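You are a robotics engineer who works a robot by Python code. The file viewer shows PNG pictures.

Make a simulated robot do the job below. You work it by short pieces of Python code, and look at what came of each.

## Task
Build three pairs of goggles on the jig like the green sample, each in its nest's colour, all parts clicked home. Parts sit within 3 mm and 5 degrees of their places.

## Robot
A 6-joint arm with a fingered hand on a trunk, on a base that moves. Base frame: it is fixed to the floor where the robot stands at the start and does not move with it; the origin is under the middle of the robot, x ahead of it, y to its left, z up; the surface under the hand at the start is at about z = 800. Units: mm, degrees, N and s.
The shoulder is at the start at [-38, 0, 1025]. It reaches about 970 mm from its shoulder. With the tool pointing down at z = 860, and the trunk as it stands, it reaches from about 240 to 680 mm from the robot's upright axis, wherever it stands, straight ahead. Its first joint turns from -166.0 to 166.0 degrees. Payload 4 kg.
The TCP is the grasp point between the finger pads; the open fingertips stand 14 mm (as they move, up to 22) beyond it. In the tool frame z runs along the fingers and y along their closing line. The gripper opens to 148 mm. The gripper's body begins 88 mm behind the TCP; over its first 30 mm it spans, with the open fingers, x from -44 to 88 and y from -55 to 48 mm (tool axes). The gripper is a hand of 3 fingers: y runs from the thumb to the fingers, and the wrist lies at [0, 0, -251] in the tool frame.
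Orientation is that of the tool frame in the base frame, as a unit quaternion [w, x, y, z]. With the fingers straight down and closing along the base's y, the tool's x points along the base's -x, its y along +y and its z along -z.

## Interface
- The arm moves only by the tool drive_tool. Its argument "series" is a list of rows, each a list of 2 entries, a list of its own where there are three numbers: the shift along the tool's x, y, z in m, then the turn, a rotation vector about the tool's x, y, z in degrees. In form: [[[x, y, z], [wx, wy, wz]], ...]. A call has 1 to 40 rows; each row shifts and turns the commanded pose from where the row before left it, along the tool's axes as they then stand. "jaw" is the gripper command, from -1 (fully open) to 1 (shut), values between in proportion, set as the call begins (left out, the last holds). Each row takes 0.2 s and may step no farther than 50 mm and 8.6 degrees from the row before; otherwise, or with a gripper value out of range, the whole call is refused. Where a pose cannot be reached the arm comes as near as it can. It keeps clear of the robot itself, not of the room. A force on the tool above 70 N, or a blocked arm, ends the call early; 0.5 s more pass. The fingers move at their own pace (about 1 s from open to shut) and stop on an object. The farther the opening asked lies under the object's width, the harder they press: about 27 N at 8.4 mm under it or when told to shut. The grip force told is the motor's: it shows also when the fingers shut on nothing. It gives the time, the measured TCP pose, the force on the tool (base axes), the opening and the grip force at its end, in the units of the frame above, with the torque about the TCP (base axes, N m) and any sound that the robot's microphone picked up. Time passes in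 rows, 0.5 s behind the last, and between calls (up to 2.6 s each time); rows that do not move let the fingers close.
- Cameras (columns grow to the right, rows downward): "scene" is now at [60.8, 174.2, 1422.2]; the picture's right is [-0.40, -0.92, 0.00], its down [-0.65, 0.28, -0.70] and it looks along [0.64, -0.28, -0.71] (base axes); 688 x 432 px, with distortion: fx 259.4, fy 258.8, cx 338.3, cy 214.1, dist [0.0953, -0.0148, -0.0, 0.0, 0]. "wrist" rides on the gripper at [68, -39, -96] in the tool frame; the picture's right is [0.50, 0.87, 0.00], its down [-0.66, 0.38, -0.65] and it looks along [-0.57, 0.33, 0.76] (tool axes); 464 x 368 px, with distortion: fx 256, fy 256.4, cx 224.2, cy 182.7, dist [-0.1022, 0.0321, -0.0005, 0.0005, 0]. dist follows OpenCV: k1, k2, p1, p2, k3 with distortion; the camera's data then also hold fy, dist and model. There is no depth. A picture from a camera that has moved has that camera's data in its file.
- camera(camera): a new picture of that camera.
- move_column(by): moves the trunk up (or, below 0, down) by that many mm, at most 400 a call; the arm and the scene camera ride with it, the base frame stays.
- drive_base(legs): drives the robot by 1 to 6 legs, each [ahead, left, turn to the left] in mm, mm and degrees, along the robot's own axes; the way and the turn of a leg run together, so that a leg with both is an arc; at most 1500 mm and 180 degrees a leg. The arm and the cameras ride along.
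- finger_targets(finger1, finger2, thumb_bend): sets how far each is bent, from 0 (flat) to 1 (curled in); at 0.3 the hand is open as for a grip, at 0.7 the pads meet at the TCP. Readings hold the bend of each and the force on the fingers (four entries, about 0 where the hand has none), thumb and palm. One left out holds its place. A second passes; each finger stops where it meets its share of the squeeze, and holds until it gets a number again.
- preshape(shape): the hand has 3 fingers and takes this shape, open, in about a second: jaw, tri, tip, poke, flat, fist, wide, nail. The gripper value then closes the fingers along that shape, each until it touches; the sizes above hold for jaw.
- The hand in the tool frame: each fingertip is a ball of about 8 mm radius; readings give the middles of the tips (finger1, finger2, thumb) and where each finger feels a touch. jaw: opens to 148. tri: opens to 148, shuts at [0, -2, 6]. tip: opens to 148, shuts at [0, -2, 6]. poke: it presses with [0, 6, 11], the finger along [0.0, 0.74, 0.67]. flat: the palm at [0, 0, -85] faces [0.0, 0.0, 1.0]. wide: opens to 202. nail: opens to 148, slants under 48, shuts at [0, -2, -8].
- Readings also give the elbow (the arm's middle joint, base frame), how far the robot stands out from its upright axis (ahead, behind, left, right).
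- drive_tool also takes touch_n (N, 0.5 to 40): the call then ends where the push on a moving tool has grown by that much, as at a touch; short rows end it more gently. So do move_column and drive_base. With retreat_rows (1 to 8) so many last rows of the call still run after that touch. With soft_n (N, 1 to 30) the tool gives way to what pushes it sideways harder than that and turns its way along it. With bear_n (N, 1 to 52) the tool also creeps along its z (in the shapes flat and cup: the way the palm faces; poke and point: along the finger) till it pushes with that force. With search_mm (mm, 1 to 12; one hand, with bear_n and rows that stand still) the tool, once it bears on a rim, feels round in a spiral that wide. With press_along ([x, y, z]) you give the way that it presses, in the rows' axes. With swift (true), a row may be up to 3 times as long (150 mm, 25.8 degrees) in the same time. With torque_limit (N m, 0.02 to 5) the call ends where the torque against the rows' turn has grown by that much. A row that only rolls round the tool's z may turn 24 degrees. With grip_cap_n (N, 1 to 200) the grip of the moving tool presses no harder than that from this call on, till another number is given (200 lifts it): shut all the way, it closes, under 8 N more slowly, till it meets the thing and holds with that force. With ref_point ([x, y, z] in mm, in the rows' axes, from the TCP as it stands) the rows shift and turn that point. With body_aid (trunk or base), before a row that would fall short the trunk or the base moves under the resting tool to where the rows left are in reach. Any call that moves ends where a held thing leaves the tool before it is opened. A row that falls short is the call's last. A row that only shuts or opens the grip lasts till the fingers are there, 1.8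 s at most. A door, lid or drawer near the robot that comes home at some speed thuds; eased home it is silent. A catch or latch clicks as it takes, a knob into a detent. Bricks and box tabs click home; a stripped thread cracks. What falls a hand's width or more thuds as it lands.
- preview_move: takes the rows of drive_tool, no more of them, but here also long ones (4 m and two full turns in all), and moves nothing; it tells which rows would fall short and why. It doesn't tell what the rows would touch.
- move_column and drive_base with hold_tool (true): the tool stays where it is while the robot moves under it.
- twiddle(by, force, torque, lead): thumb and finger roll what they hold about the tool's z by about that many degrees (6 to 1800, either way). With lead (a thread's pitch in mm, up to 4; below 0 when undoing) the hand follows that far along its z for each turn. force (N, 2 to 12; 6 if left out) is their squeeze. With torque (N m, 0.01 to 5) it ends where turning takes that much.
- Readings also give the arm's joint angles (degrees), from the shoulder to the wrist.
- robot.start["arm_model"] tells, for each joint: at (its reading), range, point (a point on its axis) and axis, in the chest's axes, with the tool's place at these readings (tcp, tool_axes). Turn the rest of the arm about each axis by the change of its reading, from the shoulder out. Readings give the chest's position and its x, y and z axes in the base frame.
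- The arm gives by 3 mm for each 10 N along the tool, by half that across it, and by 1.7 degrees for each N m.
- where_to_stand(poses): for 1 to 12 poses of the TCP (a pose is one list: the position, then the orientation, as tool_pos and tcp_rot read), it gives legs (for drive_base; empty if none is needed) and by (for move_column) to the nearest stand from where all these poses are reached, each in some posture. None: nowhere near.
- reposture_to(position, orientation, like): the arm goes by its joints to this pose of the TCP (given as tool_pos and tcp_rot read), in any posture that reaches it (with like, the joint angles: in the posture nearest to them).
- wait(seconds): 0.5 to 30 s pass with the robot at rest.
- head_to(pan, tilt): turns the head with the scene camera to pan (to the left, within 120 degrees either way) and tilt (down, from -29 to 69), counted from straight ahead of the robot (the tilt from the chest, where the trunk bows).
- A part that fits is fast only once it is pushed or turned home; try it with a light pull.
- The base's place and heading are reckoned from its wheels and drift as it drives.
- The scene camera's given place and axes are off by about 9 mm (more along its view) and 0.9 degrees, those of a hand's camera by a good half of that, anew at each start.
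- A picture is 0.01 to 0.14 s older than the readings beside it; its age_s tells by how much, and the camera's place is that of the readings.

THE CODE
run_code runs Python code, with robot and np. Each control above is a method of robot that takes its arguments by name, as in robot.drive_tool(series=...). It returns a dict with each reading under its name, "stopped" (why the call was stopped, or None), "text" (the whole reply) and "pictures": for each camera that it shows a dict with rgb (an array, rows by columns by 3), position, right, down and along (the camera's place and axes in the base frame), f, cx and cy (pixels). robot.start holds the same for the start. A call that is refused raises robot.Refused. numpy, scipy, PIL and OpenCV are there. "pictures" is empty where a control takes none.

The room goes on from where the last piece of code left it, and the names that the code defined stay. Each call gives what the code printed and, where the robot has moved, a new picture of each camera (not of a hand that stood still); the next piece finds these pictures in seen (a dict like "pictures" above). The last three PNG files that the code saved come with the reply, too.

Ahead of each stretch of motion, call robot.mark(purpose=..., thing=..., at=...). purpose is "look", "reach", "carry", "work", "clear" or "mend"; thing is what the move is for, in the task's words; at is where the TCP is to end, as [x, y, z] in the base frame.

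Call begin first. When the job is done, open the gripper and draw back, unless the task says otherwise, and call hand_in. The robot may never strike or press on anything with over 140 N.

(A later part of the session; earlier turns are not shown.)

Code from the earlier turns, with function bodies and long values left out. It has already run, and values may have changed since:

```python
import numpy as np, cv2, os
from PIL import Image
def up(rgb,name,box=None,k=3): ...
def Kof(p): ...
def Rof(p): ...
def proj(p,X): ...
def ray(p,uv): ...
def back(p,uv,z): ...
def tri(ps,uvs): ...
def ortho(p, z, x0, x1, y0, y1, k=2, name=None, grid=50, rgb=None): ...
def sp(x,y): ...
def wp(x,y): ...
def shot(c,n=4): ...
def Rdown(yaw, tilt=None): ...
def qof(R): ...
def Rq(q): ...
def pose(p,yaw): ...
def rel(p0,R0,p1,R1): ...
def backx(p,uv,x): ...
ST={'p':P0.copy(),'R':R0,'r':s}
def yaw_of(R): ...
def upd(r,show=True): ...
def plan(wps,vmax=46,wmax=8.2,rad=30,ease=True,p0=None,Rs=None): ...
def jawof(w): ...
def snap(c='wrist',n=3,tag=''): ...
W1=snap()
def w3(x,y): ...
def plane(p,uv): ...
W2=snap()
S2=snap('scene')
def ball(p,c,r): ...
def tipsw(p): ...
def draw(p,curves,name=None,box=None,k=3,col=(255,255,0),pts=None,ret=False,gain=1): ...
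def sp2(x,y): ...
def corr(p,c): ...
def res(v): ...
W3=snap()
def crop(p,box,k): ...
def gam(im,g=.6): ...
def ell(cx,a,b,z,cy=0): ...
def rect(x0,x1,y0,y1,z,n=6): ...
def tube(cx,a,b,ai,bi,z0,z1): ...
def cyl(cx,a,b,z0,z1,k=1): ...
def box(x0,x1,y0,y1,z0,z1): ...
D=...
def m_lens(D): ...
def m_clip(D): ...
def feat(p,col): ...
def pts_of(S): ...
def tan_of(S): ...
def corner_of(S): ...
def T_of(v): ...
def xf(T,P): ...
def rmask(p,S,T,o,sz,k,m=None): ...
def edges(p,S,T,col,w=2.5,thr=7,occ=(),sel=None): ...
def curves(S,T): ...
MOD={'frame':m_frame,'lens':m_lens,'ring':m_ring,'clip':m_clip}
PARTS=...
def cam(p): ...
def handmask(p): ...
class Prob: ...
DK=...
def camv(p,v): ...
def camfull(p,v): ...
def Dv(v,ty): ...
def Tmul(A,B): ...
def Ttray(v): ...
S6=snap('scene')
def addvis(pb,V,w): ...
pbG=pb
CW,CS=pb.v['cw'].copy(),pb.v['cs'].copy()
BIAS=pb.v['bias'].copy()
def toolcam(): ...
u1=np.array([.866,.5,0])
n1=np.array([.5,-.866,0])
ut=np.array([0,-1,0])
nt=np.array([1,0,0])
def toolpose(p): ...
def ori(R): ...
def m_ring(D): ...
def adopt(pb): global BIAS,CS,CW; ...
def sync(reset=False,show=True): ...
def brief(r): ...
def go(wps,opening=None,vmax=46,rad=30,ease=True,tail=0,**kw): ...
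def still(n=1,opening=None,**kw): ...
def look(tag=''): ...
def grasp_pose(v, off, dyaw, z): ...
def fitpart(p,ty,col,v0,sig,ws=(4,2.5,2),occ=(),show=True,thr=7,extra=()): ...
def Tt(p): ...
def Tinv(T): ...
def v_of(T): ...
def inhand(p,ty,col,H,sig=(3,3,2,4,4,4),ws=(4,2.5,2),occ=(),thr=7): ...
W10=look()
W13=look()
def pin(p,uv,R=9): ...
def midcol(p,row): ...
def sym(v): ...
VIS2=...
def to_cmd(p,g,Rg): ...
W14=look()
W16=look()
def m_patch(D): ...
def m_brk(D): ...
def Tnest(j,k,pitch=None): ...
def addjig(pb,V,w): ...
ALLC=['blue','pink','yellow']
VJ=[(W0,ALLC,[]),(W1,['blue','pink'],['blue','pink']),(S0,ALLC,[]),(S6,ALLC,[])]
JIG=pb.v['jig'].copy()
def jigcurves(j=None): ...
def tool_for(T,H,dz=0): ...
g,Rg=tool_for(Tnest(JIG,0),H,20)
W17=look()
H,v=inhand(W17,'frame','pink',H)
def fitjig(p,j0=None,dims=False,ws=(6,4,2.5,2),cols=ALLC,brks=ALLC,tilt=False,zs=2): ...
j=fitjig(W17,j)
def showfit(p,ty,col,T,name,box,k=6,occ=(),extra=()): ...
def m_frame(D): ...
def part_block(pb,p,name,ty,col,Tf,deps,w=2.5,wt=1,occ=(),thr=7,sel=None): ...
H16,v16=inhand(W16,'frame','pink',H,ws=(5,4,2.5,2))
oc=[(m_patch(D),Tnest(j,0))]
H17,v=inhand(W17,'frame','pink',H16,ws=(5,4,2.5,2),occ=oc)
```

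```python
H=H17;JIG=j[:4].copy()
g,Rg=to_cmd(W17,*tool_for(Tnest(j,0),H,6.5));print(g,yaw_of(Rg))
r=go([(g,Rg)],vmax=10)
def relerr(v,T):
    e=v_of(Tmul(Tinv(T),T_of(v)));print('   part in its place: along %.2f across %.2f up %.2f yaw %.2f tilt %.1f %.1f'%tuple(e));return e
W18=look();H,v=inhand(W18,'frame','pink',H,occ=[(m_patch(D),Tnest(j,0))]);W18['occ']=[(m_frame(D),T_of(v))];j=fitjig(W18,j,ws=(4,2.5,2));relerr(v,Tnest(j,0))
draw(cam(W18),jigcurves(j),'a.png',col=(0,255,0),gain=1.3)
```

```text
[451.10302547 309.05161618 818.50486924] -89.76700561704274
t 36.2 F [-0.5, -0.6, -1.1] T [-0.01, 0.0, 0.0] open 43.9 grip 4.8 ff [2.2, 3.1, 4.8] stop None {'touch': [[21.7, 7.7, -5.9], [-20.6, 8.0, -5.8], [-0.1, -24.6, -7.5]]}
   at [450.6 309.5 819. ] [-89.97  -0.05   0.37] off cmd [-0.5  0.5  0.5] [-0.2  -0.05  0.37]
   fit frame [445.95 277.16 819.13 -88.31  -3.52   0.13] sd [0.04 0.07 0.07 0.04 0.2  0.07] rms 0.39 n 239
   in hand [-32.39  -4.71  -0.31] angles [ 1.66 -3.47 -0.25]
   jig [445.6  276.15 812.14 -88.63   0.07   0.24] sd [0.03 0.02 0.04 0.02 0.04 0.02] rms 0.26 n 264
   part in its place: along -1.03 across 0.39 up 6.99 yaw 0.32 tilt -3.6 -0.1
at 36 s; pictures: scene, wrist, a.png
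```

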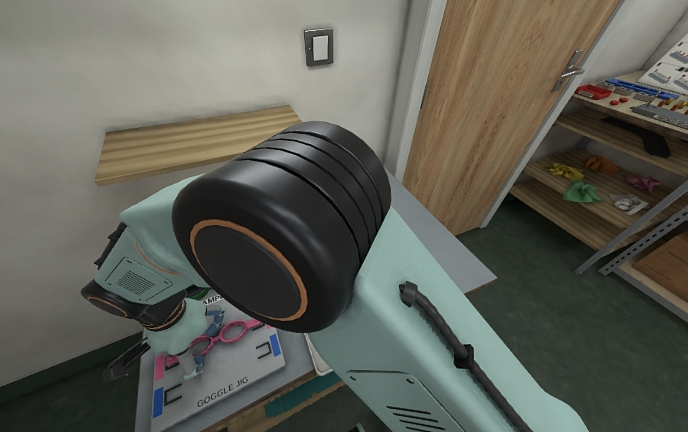

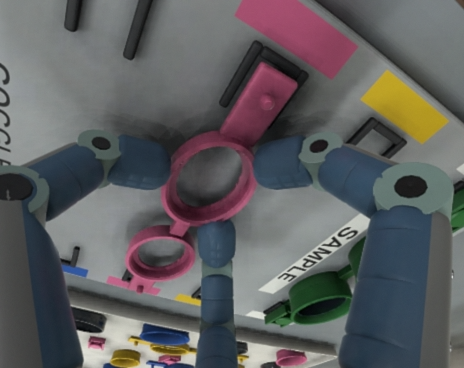

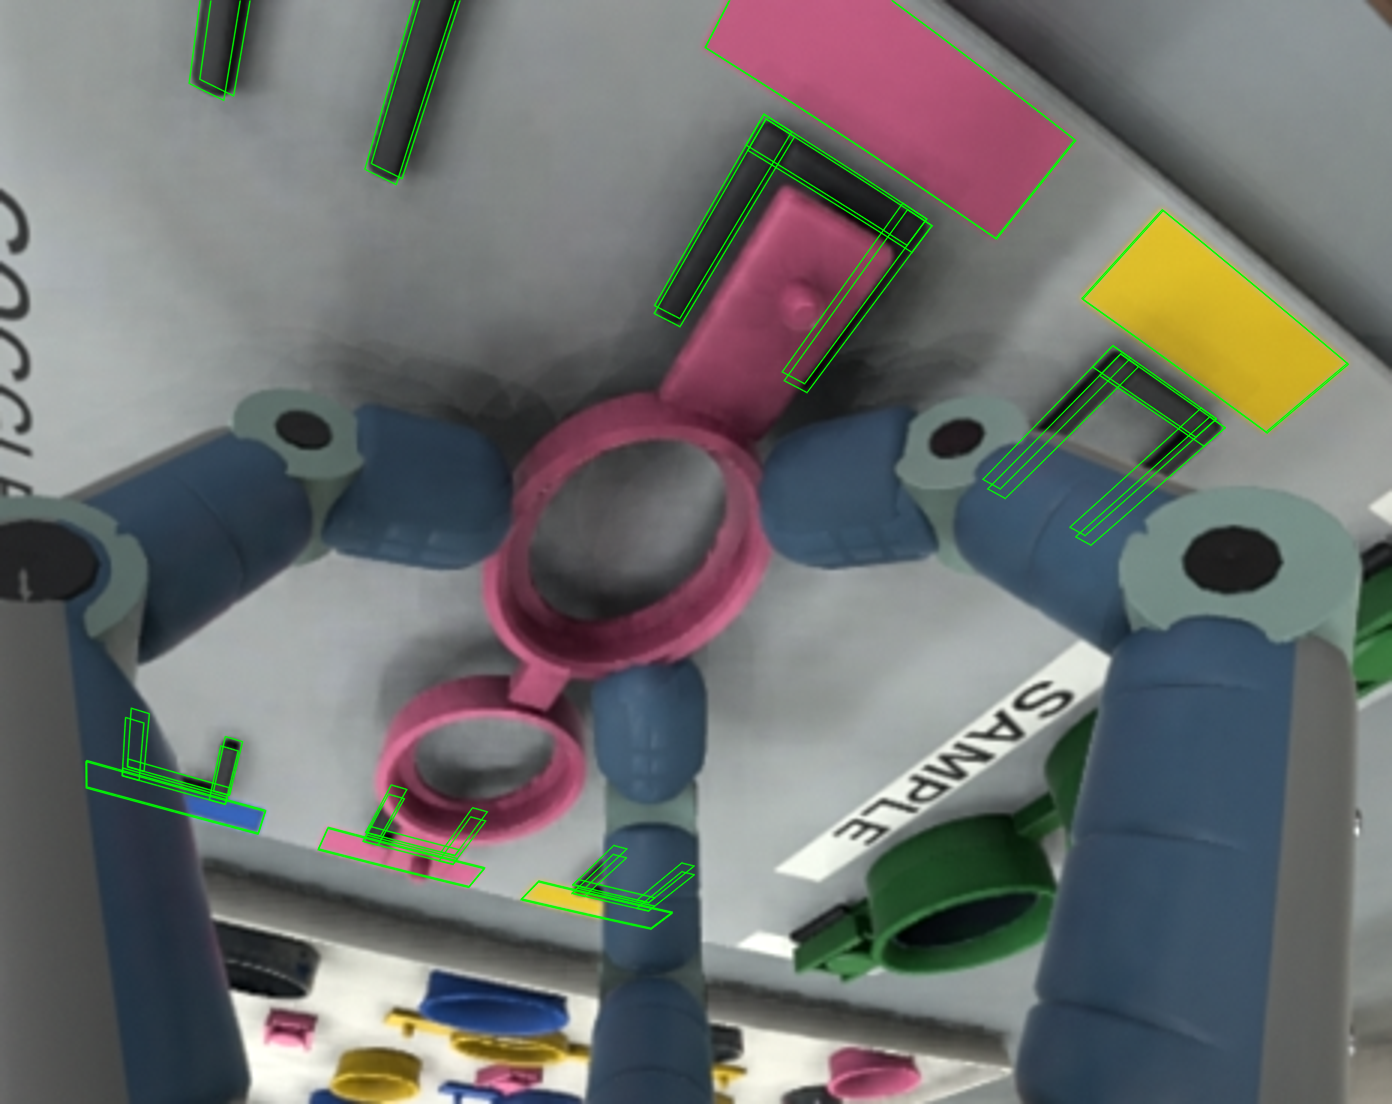

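```python
g,Rg=to_cmd(W18,*tool_for(Tnest(j,0),H,0));print(g,yaw_of(Rg))
r=go([(g+[0,0,4],Rg),(g+[0,0,-3],Rg)],vmax=3,ease=False,rad=1,touch_n=2.5)
W19=look();H,v=inhand(W19,'frame','pink',H,occ=[(m_patch(D),Tnest(j,0))]);W19['occ']=[(m_frame(D),T_of(v))];j=fitjig(W19,j,ws=(4,2.5,2));relerr(v,Tnest(j,0))
up(W19['rgb']*1.4,'a.png',(90,20,330,310),5)
```

```text
[450.92606455 308.01751403 811.30708815] -90.0844116197596
t 37.4 F [0.3, 0.6, 0.6] T [-0.02, -0.01, 0.01] open 44.2 grip 5.0 ff [2.5, 3.7, 4.7] stop stopped in row 4: the force on the tool changed by as much as was asked; the commanded pose now lies on the row's line, as far along as the tool got {'touch': [[21.1, 7.9, -7.0], [-21.1, 7.2, -5.0], [0.2, -24.8, -8.7]]}
   at [450.7 307.1 813.6] [-89.94  -0.1    0.05] off cmd [0. 0. 0.] [0. 0. 0.]
   fit frame [445.94 274.39 814.69 -88.48  -2.14  -0.99] sd [0.04 0.07 0.07 0.04 0.2  0.07] rms 0.26 n 241
   in hand [-32.72  -4.8   -1.13] angles [ 1.48 -2.05 -1.04]
   jig [446.2  274.86 812.12 -88.61   0.03  -0.03] sd [0.03 0.02 0.04 0.02 0.04 0.02] rms 0.28 n 259
   part in its place: along 0.46 across -0.27 up 2.56 yaw 0.14 tilt -2.2 -1.0
at 37 s; pictures: scene, wrist, a.png
```

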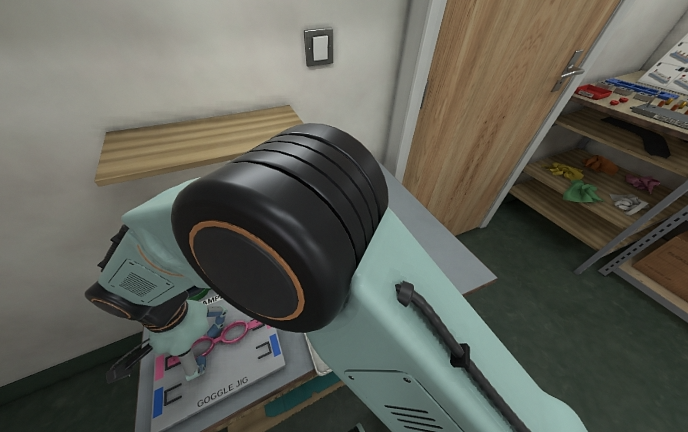

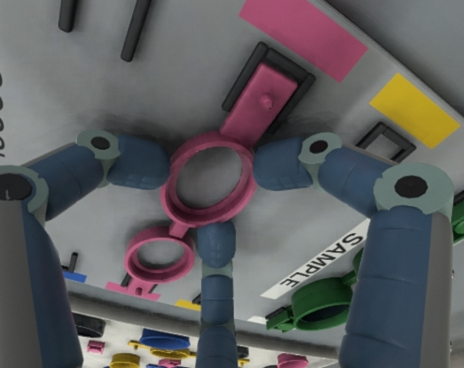

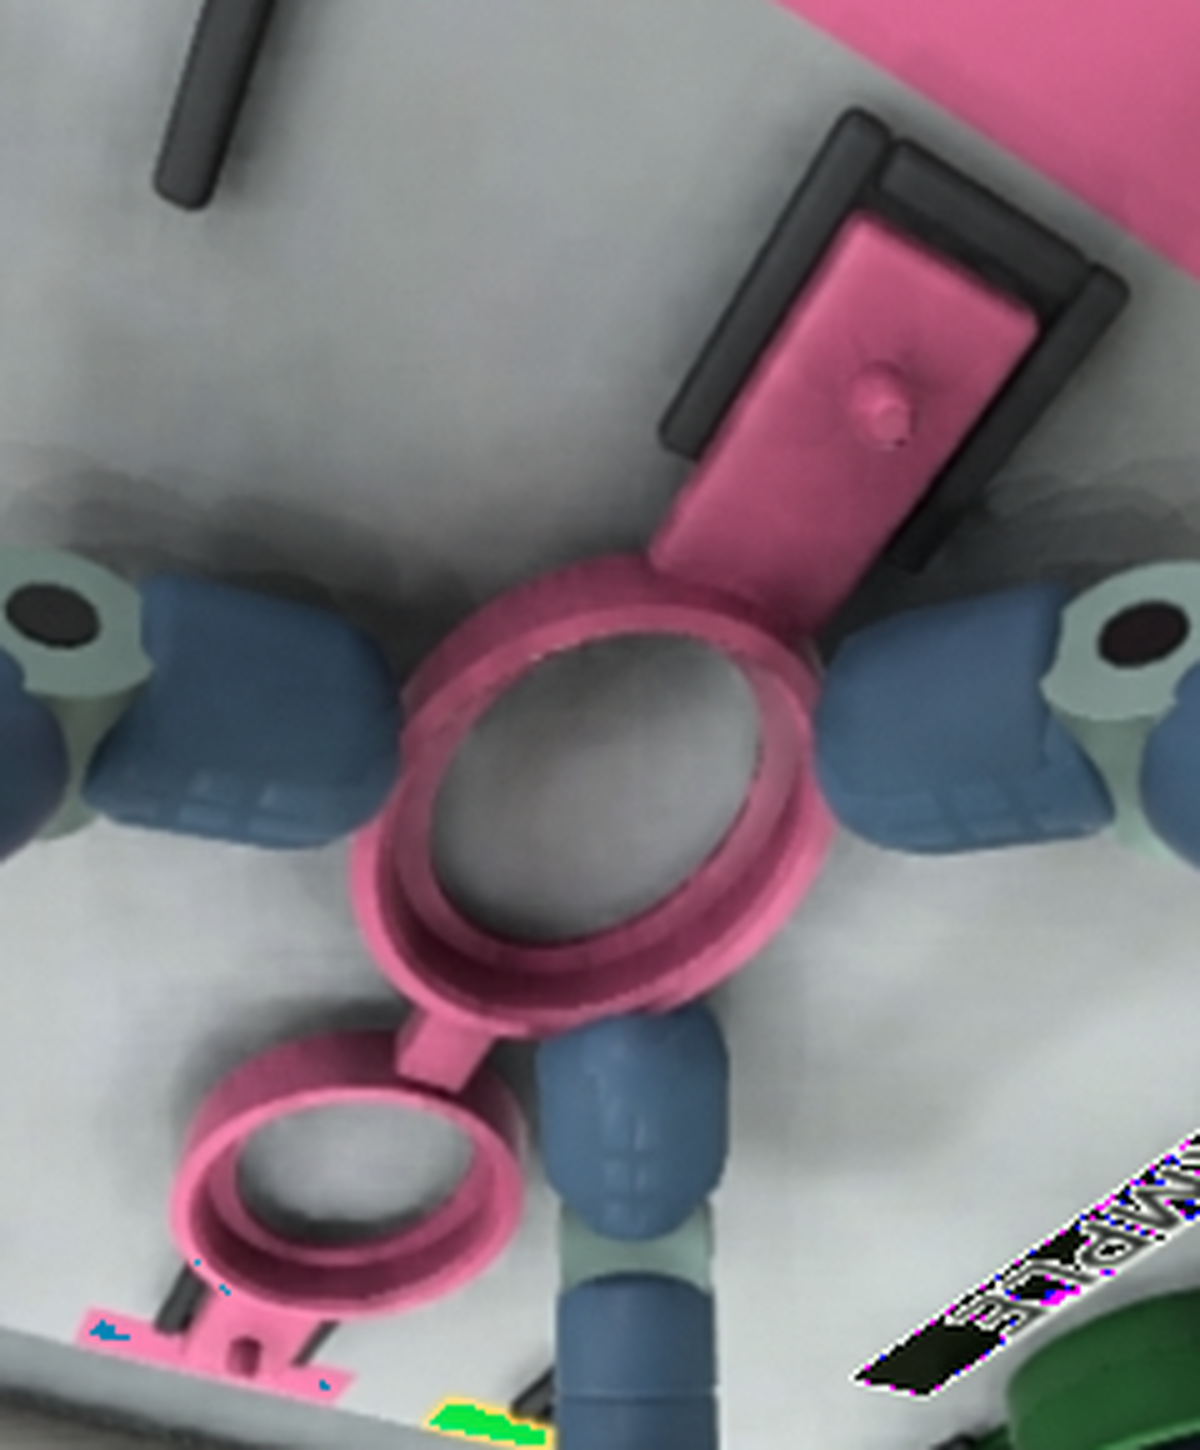

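```python
def up(rgb,name,box=None,k=3):
    im=Image.fromarray(np.clip(np.asarray(rgb),0,255).astype(np.uint8))
    if box: im=im.crop(box)
    im=im.resize((im.width*k,im.height*k),Image.LANCZOS); im.save(name)
robot.mark(purpose='clear',thing='pink frame',at=list(ST['c']+[0,0,40]))
r=go([(ST['c']+[0,0,.6],ST['cR'])],opening=50,tail=2);print(r['fingertips'])
W20=look();v=fitpart(W20,'frame','pink',np.r_[v[:2],812.5,v[3],0,0],[3,3,2,3,3,3],occ=[(m_patch(D),Tnest(j,0))]);W20['occ']=[(m_frame(D),T_of(v))];j=fitjig(W20,j,ws=(4,2.5,2));relerr(v,Tnest(j,0))
up(W20['rgb']*1.3,'a.png',(90,20,330,310),5)
```

```text
t 38.8 F [-0.2, 0.7, 1.0] T [0.02, 0.05, 0.0] open 46.8 grip 0.1 ff [0.1, 0.0, 0.2] stop None {'mean force': [-0.1, -0.19, 0.01]}
   at [450.8 307.1 813.4] [-89.95  -0.12   0.08] off cmd [ 0.1 -0.1 -0.7] [-0.01 -0.02  0.03]
[[26.5, 14.2, -7.3], [-26.1, 13.8, -8.1], [0.4, -33.2, -7.5]]
   fit frame [446.23 274.26 814.41 -88.55   0.03  -1.01] sd [0.04 0.06 0.07 0.04 0.2  0.07] rms 0.22 n 246
   jig [446.27 274.82 812.18 -88.61   0.01  -0.02] sd [0.03 0.02 0.04 0.02 0.04 0.02] rms 0.30 n 263
   part in its place: along 0.56 across -0.06 up 2.23 yaw 0.06 tilt 0.0 -1.0
at 39 s; pictures: scene, wrist, a.png
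```

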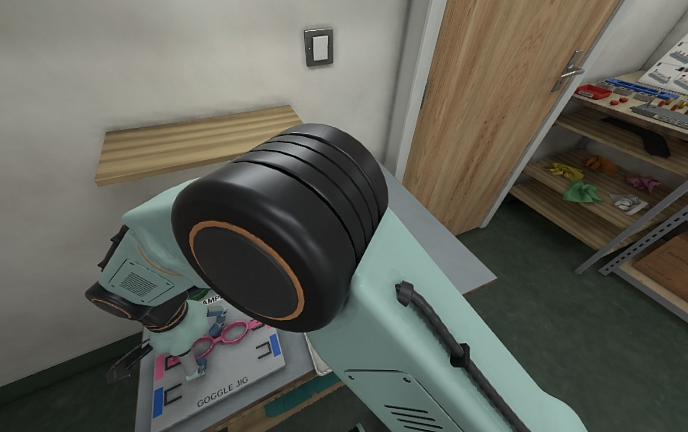

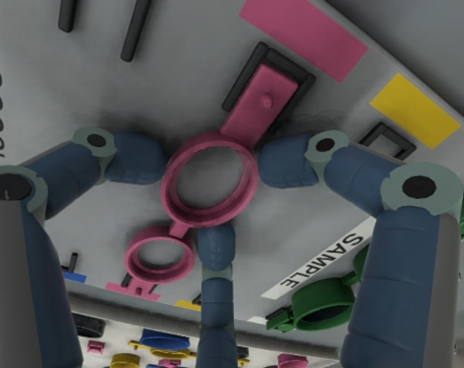

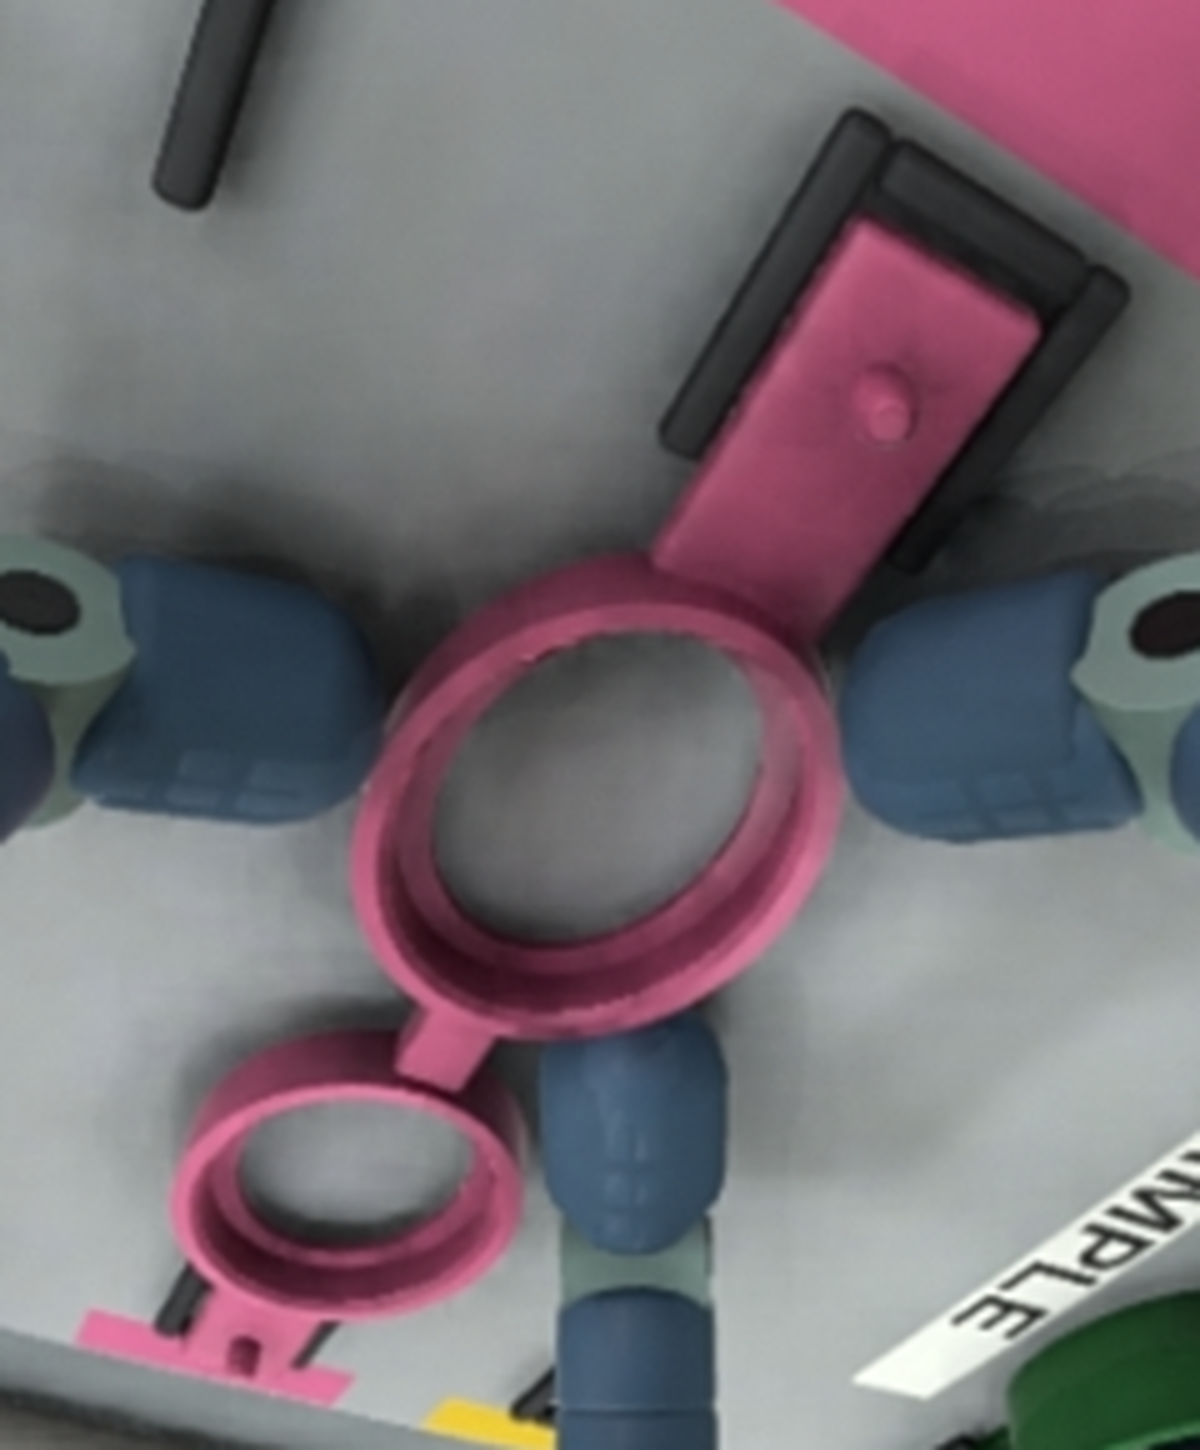

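```python
def local(p,T,z,x0,x1,y0,y1,k=14,g=.55):
    xs=x0+(np.arange(int((x1-x0)*k))+.5)/k; ys=y1-(np.arange(int((y1-y0)*k))+.5)/k
    X,Y=np.meshgrid(xs,ys);uv=proj(cam(p),xf(T,np.stack([X,Y,np.full_like(X,z)],-1))).astype(np.float32)
    im=gam(np.clip(cv2.remap(np.asarray(p['rgb'],np.float32),uv[...,0],uv[...,1],cv2.INTER_CUBIC),0,255),g).copy()
    for x in range(int(np.ceil(x0/5)*5),int(x1),5):
        c=int((x-x0)*k);cv2.line(im,(c,0),(c,8),(255,0,0),1);cv2.putText(im,str(x),(c-10,20),0,.4,(255,0,0),1)
    for y in range(int(np.ceil(y0/5)*5),int(y1),5):
        c=int((y1-y)*k);cv2.line(im,(0,c),(8,c),(255,0,0),1);cv2.putText(im,str(y),(10,c+4),0,.4,(255,0,0),1)
    return im
Wn=shot('wrist',10);W20['rgb']=Wn['rgb']
Image.fromarray(np.vstack([local(W20,Tnest(j,0),3,-102,-55,-17,17,20),local(W20,Tnest(j,0),3,58,105,-17,17,20,.8)])).save('a.png')
```

```text
at 39 s; pictures: a.png
```

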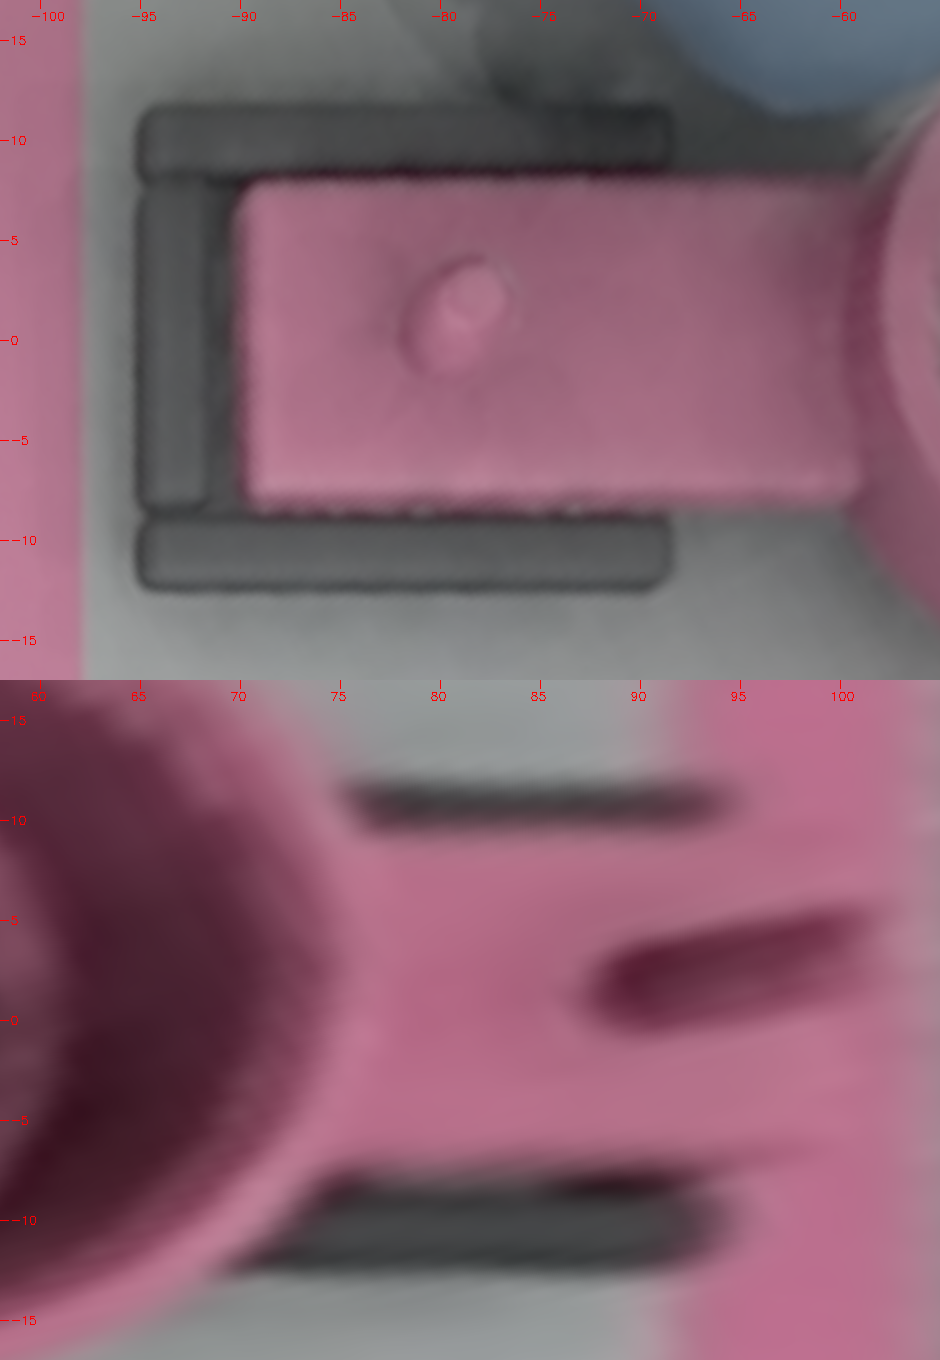

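```python
robot.mark(purpose='mend',thing='pink frame',at=list(ST['c']))
r=still(1,opening=30,grip_cap_n=4)
r=go([(ST['c']+ST['cR'].apply([1.3,0,0]),ST['cR'])],tail=1)
r=go([(ST['c']+[0,0,.8],ST['cR'])],opening=50,grip_cap_n=200,tail=1);print(r['fingertips'])
W21=look();v=fitpart(W21,'frame','pink',np.r_[v[:2],813.5,v[3],0,-.5],[3,3,2,3,3,3],occ=[(m_patch(D),Tnest(j,0))]);W21['occ']=[(m_frame(D),T_of(v))];j=fitjig(W21,j,ws=(4,2.5,2));relerr(v,Tnest(j,0))
Image.fromarray(np.vstack([local(W21,Tnest(j,0),3,-102,-55,-17,17,20),local(W21,Tnest(j,0),3,58,105,-17,17,20,.8)])).save('a.png')
```

```text
t 39.9 F [-0.5, 0.7, 0.7] T [-0.03, 0.0, -0.01] open 44.5 grip 3.9 ff [2.2, 2.4, 2.4] stop None {'mean force': [-0.26, 0.19, 0.31], 'touch': [[20.0, 9.3, -6.2], [-19.9, 7.7, -8.2], [0.1, -25.1, -7.6]]}
   at [450.  307.4 813.2] [-90.02  -0.15   0.23] off cmd [-0.7  0.2 -0.9] [-0.08 -0.05  0.18]
t 40.4 F [-0.8, 0.4, 0.3] T [0.0, -0.01, 0.02] open 44.5 grip 3.7 ff [1.9, 2.4, 2.6] stop None {'touch': [[20.3, 9.0, -7.0], [-19.4, 8.4, -8.1], [-0.5, -25.3, -7.7]]}
   at [451.5 308.5 814.9] [-89.98  -0.1    0.25] off cmd [0.8 0.1 0.8] [-0.04  0.    0.2 ]
t 41.4 F [0.7, 0.6, -0.2] T [-0.03, 0.01, 0.02] open 47.9 grip 0.0 ff [0.0, 0.0, 0.4] stop None 
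   at [452.2 307.3 815.3] [-89.97  -0.08   0.24] off cmd [ 1.5 -1.1  0.3] [-0.03  0.02  0.19]
[[27.0, 15.8, -7.3], [-27.3, 15.1, -8.9], [0.3, -32.9, -5.0]]
   fit frame [447.57 274.52 812.51 -88.65   0.14   0.11] sd [0.04 0.06 0.07 0.04 0.2  0.07] rms 0.16 n 255
   jig [447.26 274.09 811.93 -88.64   0.04   0.11] sd [0.03 0.02 0.04 0.02 0.04 0.02] rms 0.29 n 277
   part in its place: along -0.42 across 0.32 up 0.58 yaw -0.01 tilt 0.1 -0.0
at 41 s; pictures: scene, wrist, a.png
```

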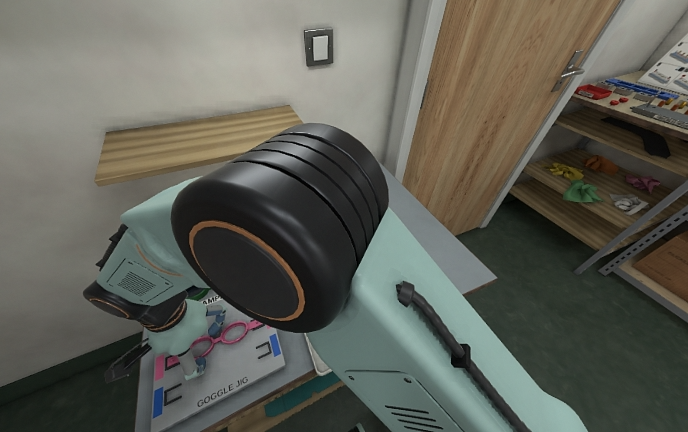

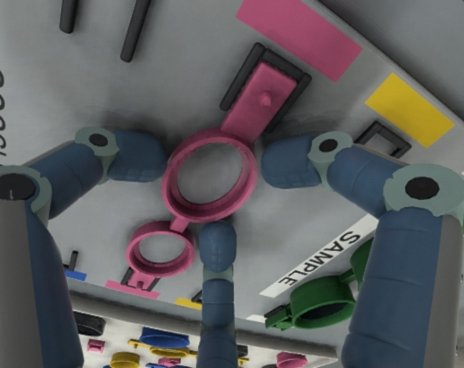

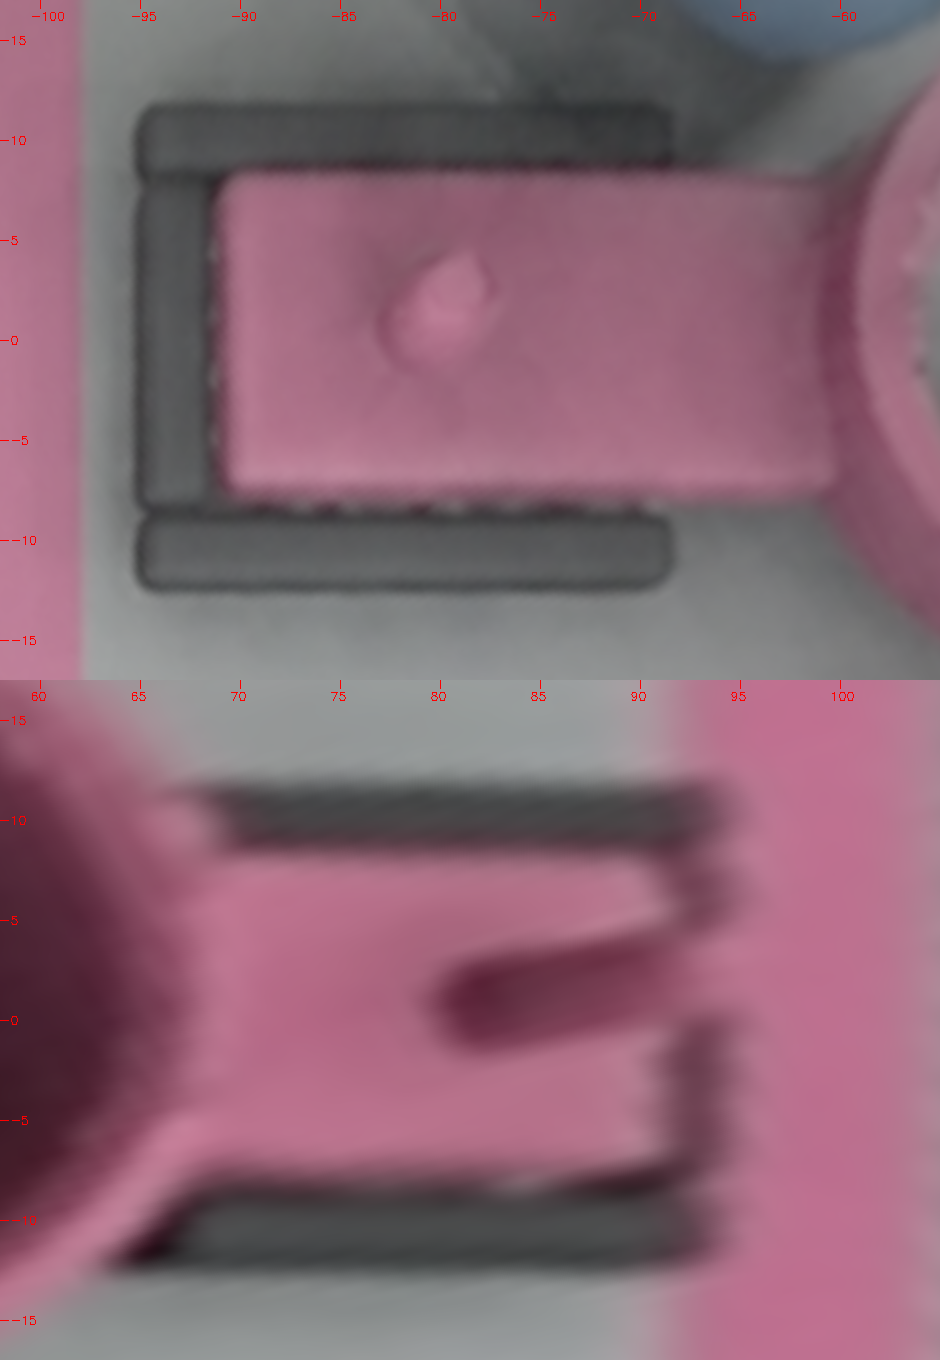

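```python
INJ={'Fp':v_of(Tmul(Tinv(Tnest(j,0)),T_of(v)))}
tc=toolcam()
for nm,a,b,c_,d in (('jaw82',(1216,332),(1276,565),(68,337),None),('jaw45',(1026,393),(1220,563),(307,434),(37,561)),('jaw27',(906,432),(1098,565),(423,472),(153,563)),('jaw23',(874,444),(1064,574),(452,482),(195,569)),('nail35',(1001,423),(1265,565),(294,438),(10,560)),('nail33',(1000,426),(1267,565),(285,430),None),('nail29',(956,443),(1234,562),(304,430),(33,558))):
    out=[]
    for uv,u,n,h in((a,u1,n1,10),(c_,ut,nt,10),(b,u1,n1,12),(d,ut,nt,12)):
        if uv is None: continue
        dd=ray(tc,w3(*uv))[0];X=tc['position']+dd*(h-tc['position']@n)/(dd@n);out.append((round(X@u,1),round(X[2],1)))
    print(nm,np.array(out).tolist())
# the sample
SY=135.
def sample_parts(T,rz=7.3): 
    out=[('frame',T)]
    for sg in(-1,1): out.append(('ring',Tmul(T,(np.array([sg*D['fc'],0,rz]),np.eye(3)))))
    return out
def m_goggle(D):
    S=m_frame(D)[:]
    for sg in(-1,1): S.append([c+[sg*D['fc'],0,D['rz']] for c in m_ring(D)[0]])
    for sg in(-1,1): S.append(cyl(sg*D['fc'],D['la'],D['lb'],0,13))
    return S
D['rz']=7.3;MOD['goggle']=m_goggle;DK['goggle']=['rz']
pb=Prob();pb.add('cw',CW,1e-6);pb.add('cs',CS,1e-6);pb.add('bias',BIAS,1e-6);pb.add('x',[0,135,0,0],[3,5,1e-6,2]);pb.add('dgoggle',[7.3],3)
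j17=fitjig(W17,j);j21=j.copy()
for w in(5,3,2,2):
    pb.bl=[]
    for p,jj in((W17,j17),(W21,j21)): part_block(pb,p,'x','goggle','green',lambda v,jj=jj:Tmul(T_of(jj),T_of(v['x'])),['x'],w=w,thr=4)
    pb.solve(2,c=w/3)
print(pb.v['x'],pb.v['dgoggle'],pb.rms,pb.n);SAM=pb.v['x'].copy();D['rz']=pb.v['dgoggle'][0]
draw(cam(W21),curves(m_goggle(D),Tmul(T_of(j),T_of(SAM))),'a.png',box=(245,235,375,340),k=9,col=(255,255,0),gain=1.3)
def clipviews(lst,name):
    Image.fromarray(np.vstack([np.hstack([local(p,T_of(v),z,-24,24,-17,17,13,.7) for p,v,z in row]) for row in lst])).save(name)
clipviews([[(W14,[451,-36,804.5,-86],9),(W10,[451,-36,804.5,-86],9)],[(W13,[451,-36,804.5,-86],9),(W16,[451,-36,804.5,-86],9)],[(W17,np.r_[xf(Tmul(T_of(j17),T_of(SAM)),np.array([80,0,3.])),-88.7],9),(S6,np.r_[xf(Tmul(T_of(pbG.v['jig']),T_of(SAM)),np.array([80,0,3.])),-88.7],9)]],'b.png')
```

```text
jaw82 [[77.9, -16.4], [77.8, -17.5], [65.9, -49.2]]
jaw45 [[57.8, -12.9], [51.4, -17.0], [62.6, -47.1], [63.7, -47.6]]
jaw27 [[43.3, -10.5], [37.6, -15.1], [54.3, -42.8], [56.2, -43.7]]
jaw23 [[39.1, -10.1], [33.9, -14.7], [51.4, -42.4], [53.0, -42.7]]
nail35 [[53.6, -16.3], [52.4, -18.5], [65.3, -48.8], [65.3, -48.3]]
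nail33 [[53.3, -16.7], [53.7, -17.8], [65.4, -48.9]]
nail29 [[48.1, -16.4], [51.9, -16.5], [63.5, -47.5], [64.1, -47.4]]
   jig [445.87 276.14 811.31 -88.72   0.08   0.16] sd [0.03 0.02 0.04 0.02 0.05 0.03] rms 0.26 n 274
[  0.18261987 134.9085812    0.           0.28161261] [8.23569619] 0.3358720792004442 146
at 41 s; pictures: a.png, b.png
```

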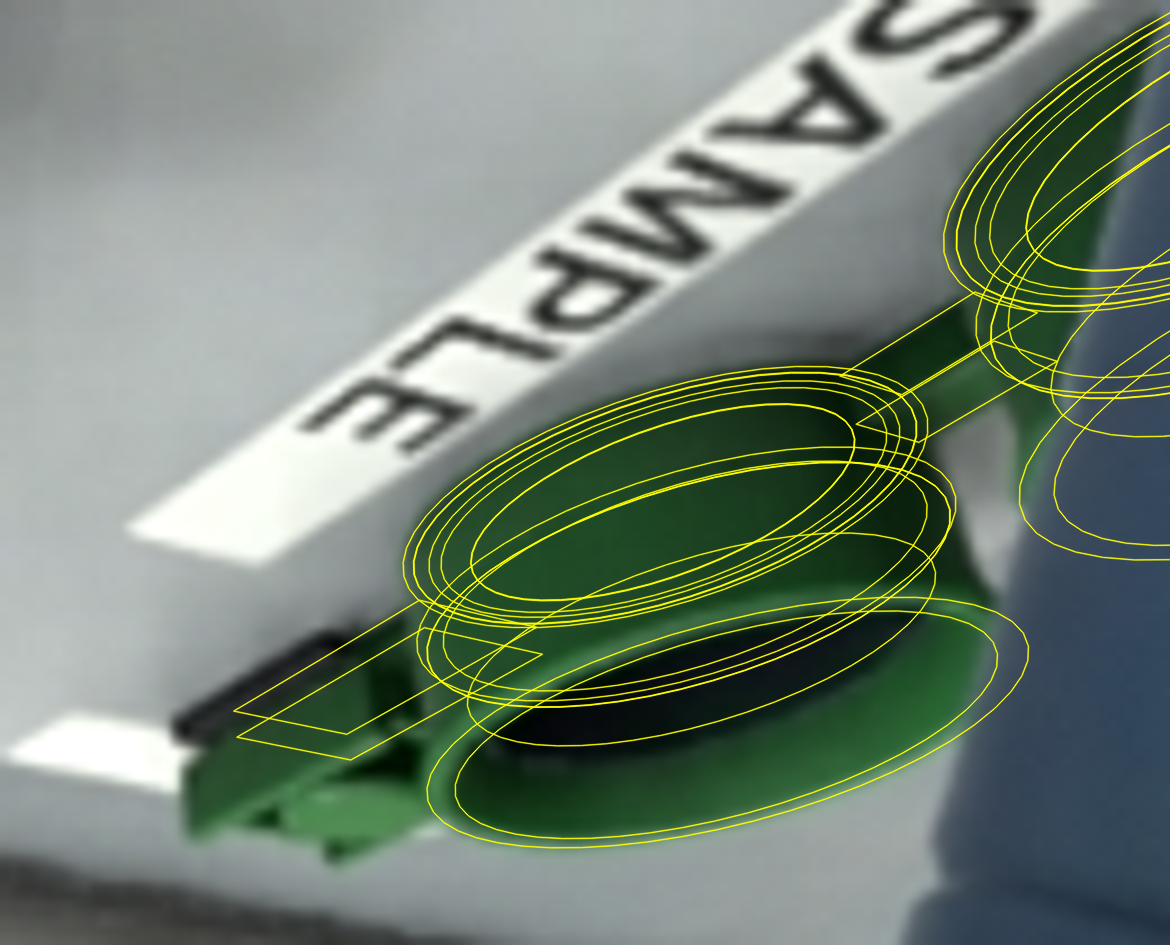

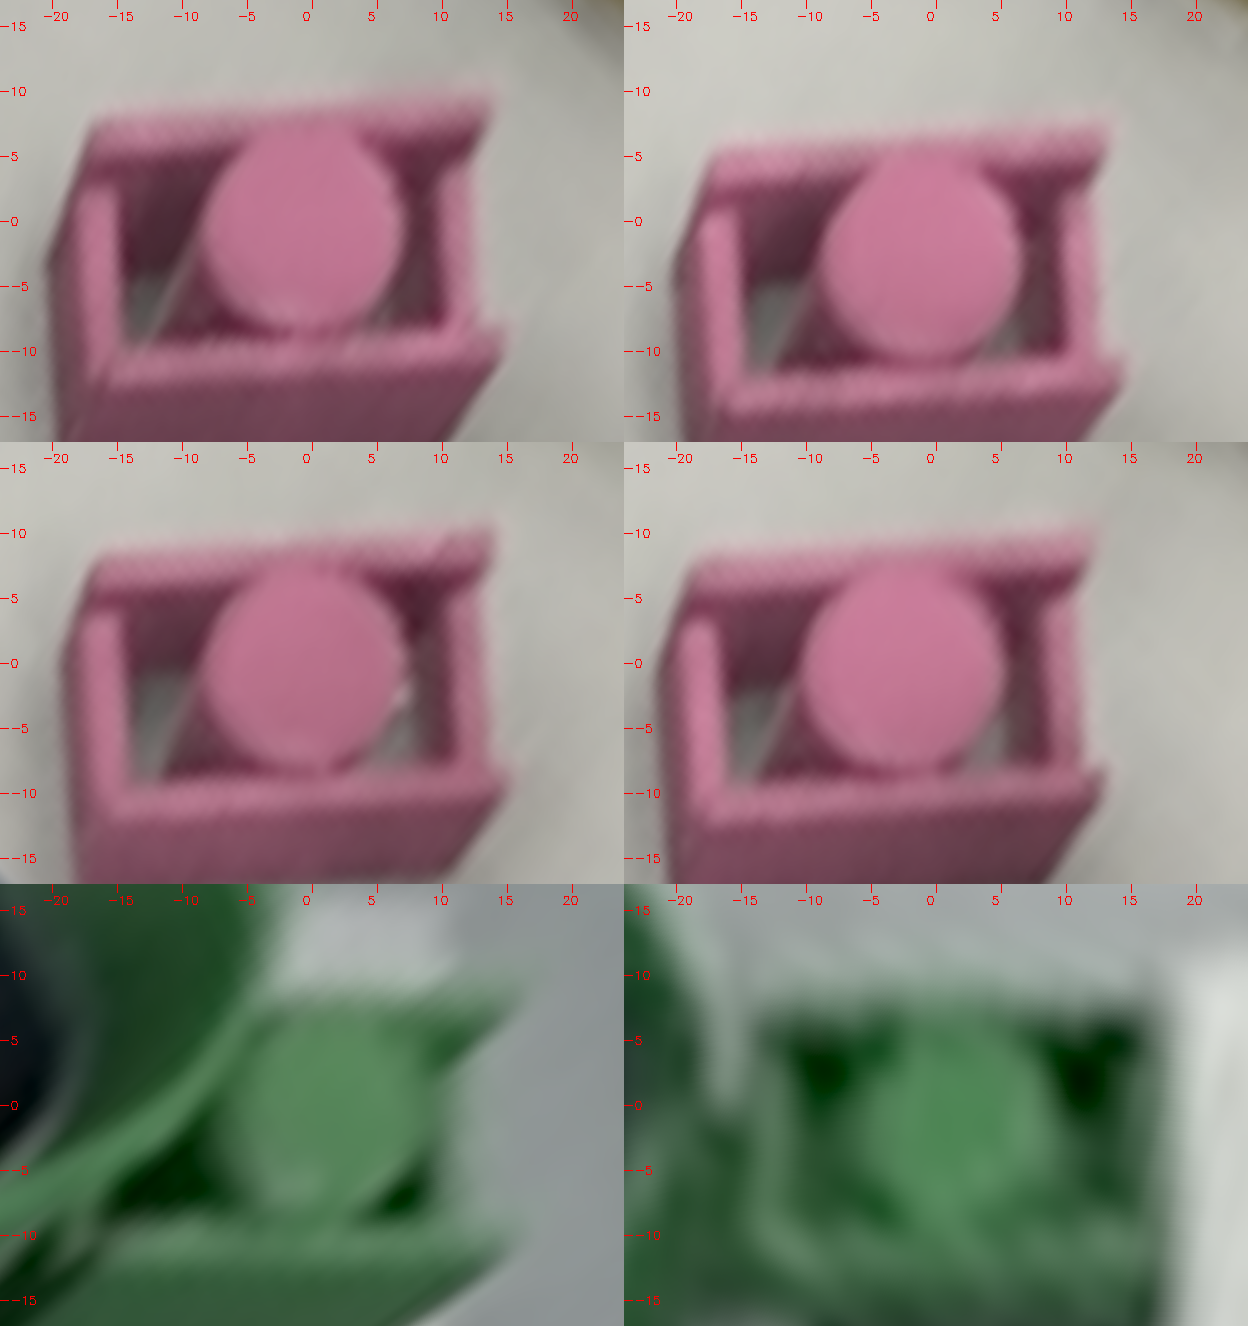

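```python
D.update(cl=15.,cw=10.,ch=9.5,ct=2.3,ceh=7.5,cbr=7.8,cbh=10.)
def m_clip(D):
    S=[box(-D['cl'],D['cl'],sg*(D['cw']-D['ct']),sg*D['cw'],0,D['ch']) for sg in(-1,1)]
    S+=[box(sg*(D['cl']-D['ct']),sg*D['cl'],-D['cw']+1,D['cw']-1,0,D['ceh']) for sg in(-1,1)]
    S.append(box(-D['cl']+1,D['cl']-1,-D['cw']+1,D['cw']-1,0.5,1)); S.append(cyl(0,D['cbr'],D['cbr'],1,D['cbh'])); return S
MOD['clip']=m_clip;DK['clip']=['cl','cw','ch','ceh']
CL={'Cp1':('pink',[449,-36,804,-84]),'Cp2':('pink',[560,-50,804,-102]),'Cy1':('yellow',[617,-44,804,-35]),'Cy2':('yellow',[672,-46,804,-22]),'Cb1':('blue',[355,-190,804,-87]),'Cb2':('blue',[319,-195,804,-72])}
pb=pbG;Tt2=Ttray(pb.v['tray2'])
for n,(col,vv) in CL.items():
    v0=np.r_[xf(Tinv(Tt2),np.array(vv[:3],float)),vv[3]-.4];PARTS[n]=('clip',col,v0);pb.add(n,v0,[10,10,1e-6,20])
pb.add('dclip',[D[k] for k in DK['clip']],1.5)
for p in(W14,W16): pb.add('p%d'%p['id'],np.zeros(6),[.8,.8,.8,.1,.1,.1])
VIS2+=[(W1,['Cp1','Cy1','Cy2','Cb1'],None),(W2,['Cb2'],None),(W3,['Cb2'],None),(S2,list(CL),None),(S6,['Cp2','Cy1','Cy2','Cb1','Cb2'],'tray2'),(W10,['Cp1'],'tray2'),(W13,['Cp1','Cp2','Cb1'],'tray2'),(W14,['Cp1','Y1','L6'],'tray2')]
pb.add('p%d'%W17['id'],np.zeros(6),[.8,.8,.8,.1,.1,.1]);pb.add('p%d'%W21['id'],np.zeros(6),[.8,.8,.8,.1,.1,.1]);pb.add('p%d'%W19['id'],np.zeros(6),[.8,.8,.8,.1,.1,.1])
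VJ+=[(W17,ALLC,ALLC),(W19,ALLC,ALLC),(W21,ALLC,ALLC)]
for ty in('patch','brk'): pb.add('d'+ty,[D[k] for k in DK[ty]],1.5)
for w,c in((4,1.5),(2.5,.8),(2,.5)):
    pb.bl=[(sym,['cw'],1)];addvis(pb,VIS2,w);addjig(pb,VJ,2.5);pb.solve(2,c=c);print(pb.rms,pb.n)
for k in('cw','cs','bias','jig','jp','dpatch','dbrk','dframe','dclip','dring','dlens','tray2'): print(k,pb.v[k].round(2),pb.sd[k].round(2))
adopt(pb);JIG=pb.v['jig'].copy();D['jp']=pb.v['jp'][0]
TRAY=pb.v['tray2'].copy();POS={n:np.r_[xf(Ttray(TRAY),pb.v[n][:3]),pb.v[n][3]+TRAY[3]] for n in PARTS}
for n in POS: print(n,POS[n].round(1))
draw(camfull(S6,pb.v),[c for n in PARTS if n!='Fp' for c in curves(MOD[PARTS[n][0]](D),T_of(POS[n]))],'a.png',box=(260,185,460,380),k=7,col=(0,255,0))
```

```text
0.2563755832839038 13145
0.25380562989738703 13594
0.24782643022221257 13572
cw [ 3.37 -5.3   0.77  0.74 -0.11 -0.02] [0.25 0.59 0.54 0.04 0.07 0.07]
cs [-4.68  6.15 12.74  0.08 -0.43  0.09] [1.39 1.21 1.08 0.08 0.1  0.09]
bias [ 0.17 -0.16 -0.14 -0.33] [0.03 0.06 0.02 0.04]
jig [446.33 274.5  812.14 -88.81] [0.6  0.58 0.58 0.09]
jp [59.77] [0.11]
dpatch [ 97.79 111.92  21.9 ] [0.15 0.18 0.05]
dbrk [91.31  8.41  3.86 68.05  2.71] [0.15 0.03 0.04 0.12 0.06]
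dframe [34.01 27.58 20.57  7.54  6.71  0.11 90.49  7.59  3.21  3.77  5.39  2.62] [0.08 0.07 0.05 0.07 0.04 0.06 0.21 0.05 0.09 0.09 0.22 0.08]
dclip [15.47 10.38  7.48  5.85] [0.12 0.09 0.15 0.21]
dring [26.63 19.7   0.   12.82  2.42  2.68] [0.09 0.07 0.06 0.07 0.09 0.16]
dlens [23.71 16.82 13.19] [0.09 0.07 0.12]
tray2 [-140.61   -1.02    0.      0.39] [0.47 0.4  0.   0.06]
Fp [385.4 -72.9 804.  -71.4]
Fy [578.5   6.2 804.   -0.1]
Fb [ 637.2 -102.2  804.    -0.3]
L1 [338.5  59.7 804.  -45.7]
L2 [424.7  56.7 804.  -15.9]
L3 [602.1  65.6 804.   24.9]
L4 [734.2 -19.  804.  -70.4]
L5 [ 736.5 -173.5  804.   -95.8]
L6 [ 433.6 -200.7  804.   -13.5]
B1 [514.5  67.3 804.   22.6]
B2 [ 509.  -173.2  804.   -95.4]
Y1 [504.7 -79.5 804.  -90.5]
Y2 [ 597.2 -191.3  804.    -2. ]
P1 [713.2  57.3 804.  -63. ]
P2 [ 671.7 -188.4  804.     5.9]
Cp1 [453.3 -36.4 804.  -82.6]
Cp2 [ 566.2  -50.7  804.  -103.1]
Cy1 [626.  -44.5 804.  -40.8]
Cy2 [680.6 -46.3 804.  -28.8]
Cb1 [ 361.  -194.   804.   -86.4]
Cb2 [ 324.  -199.7  804.   -71.1]
at 41 s; pictures: a.png
```

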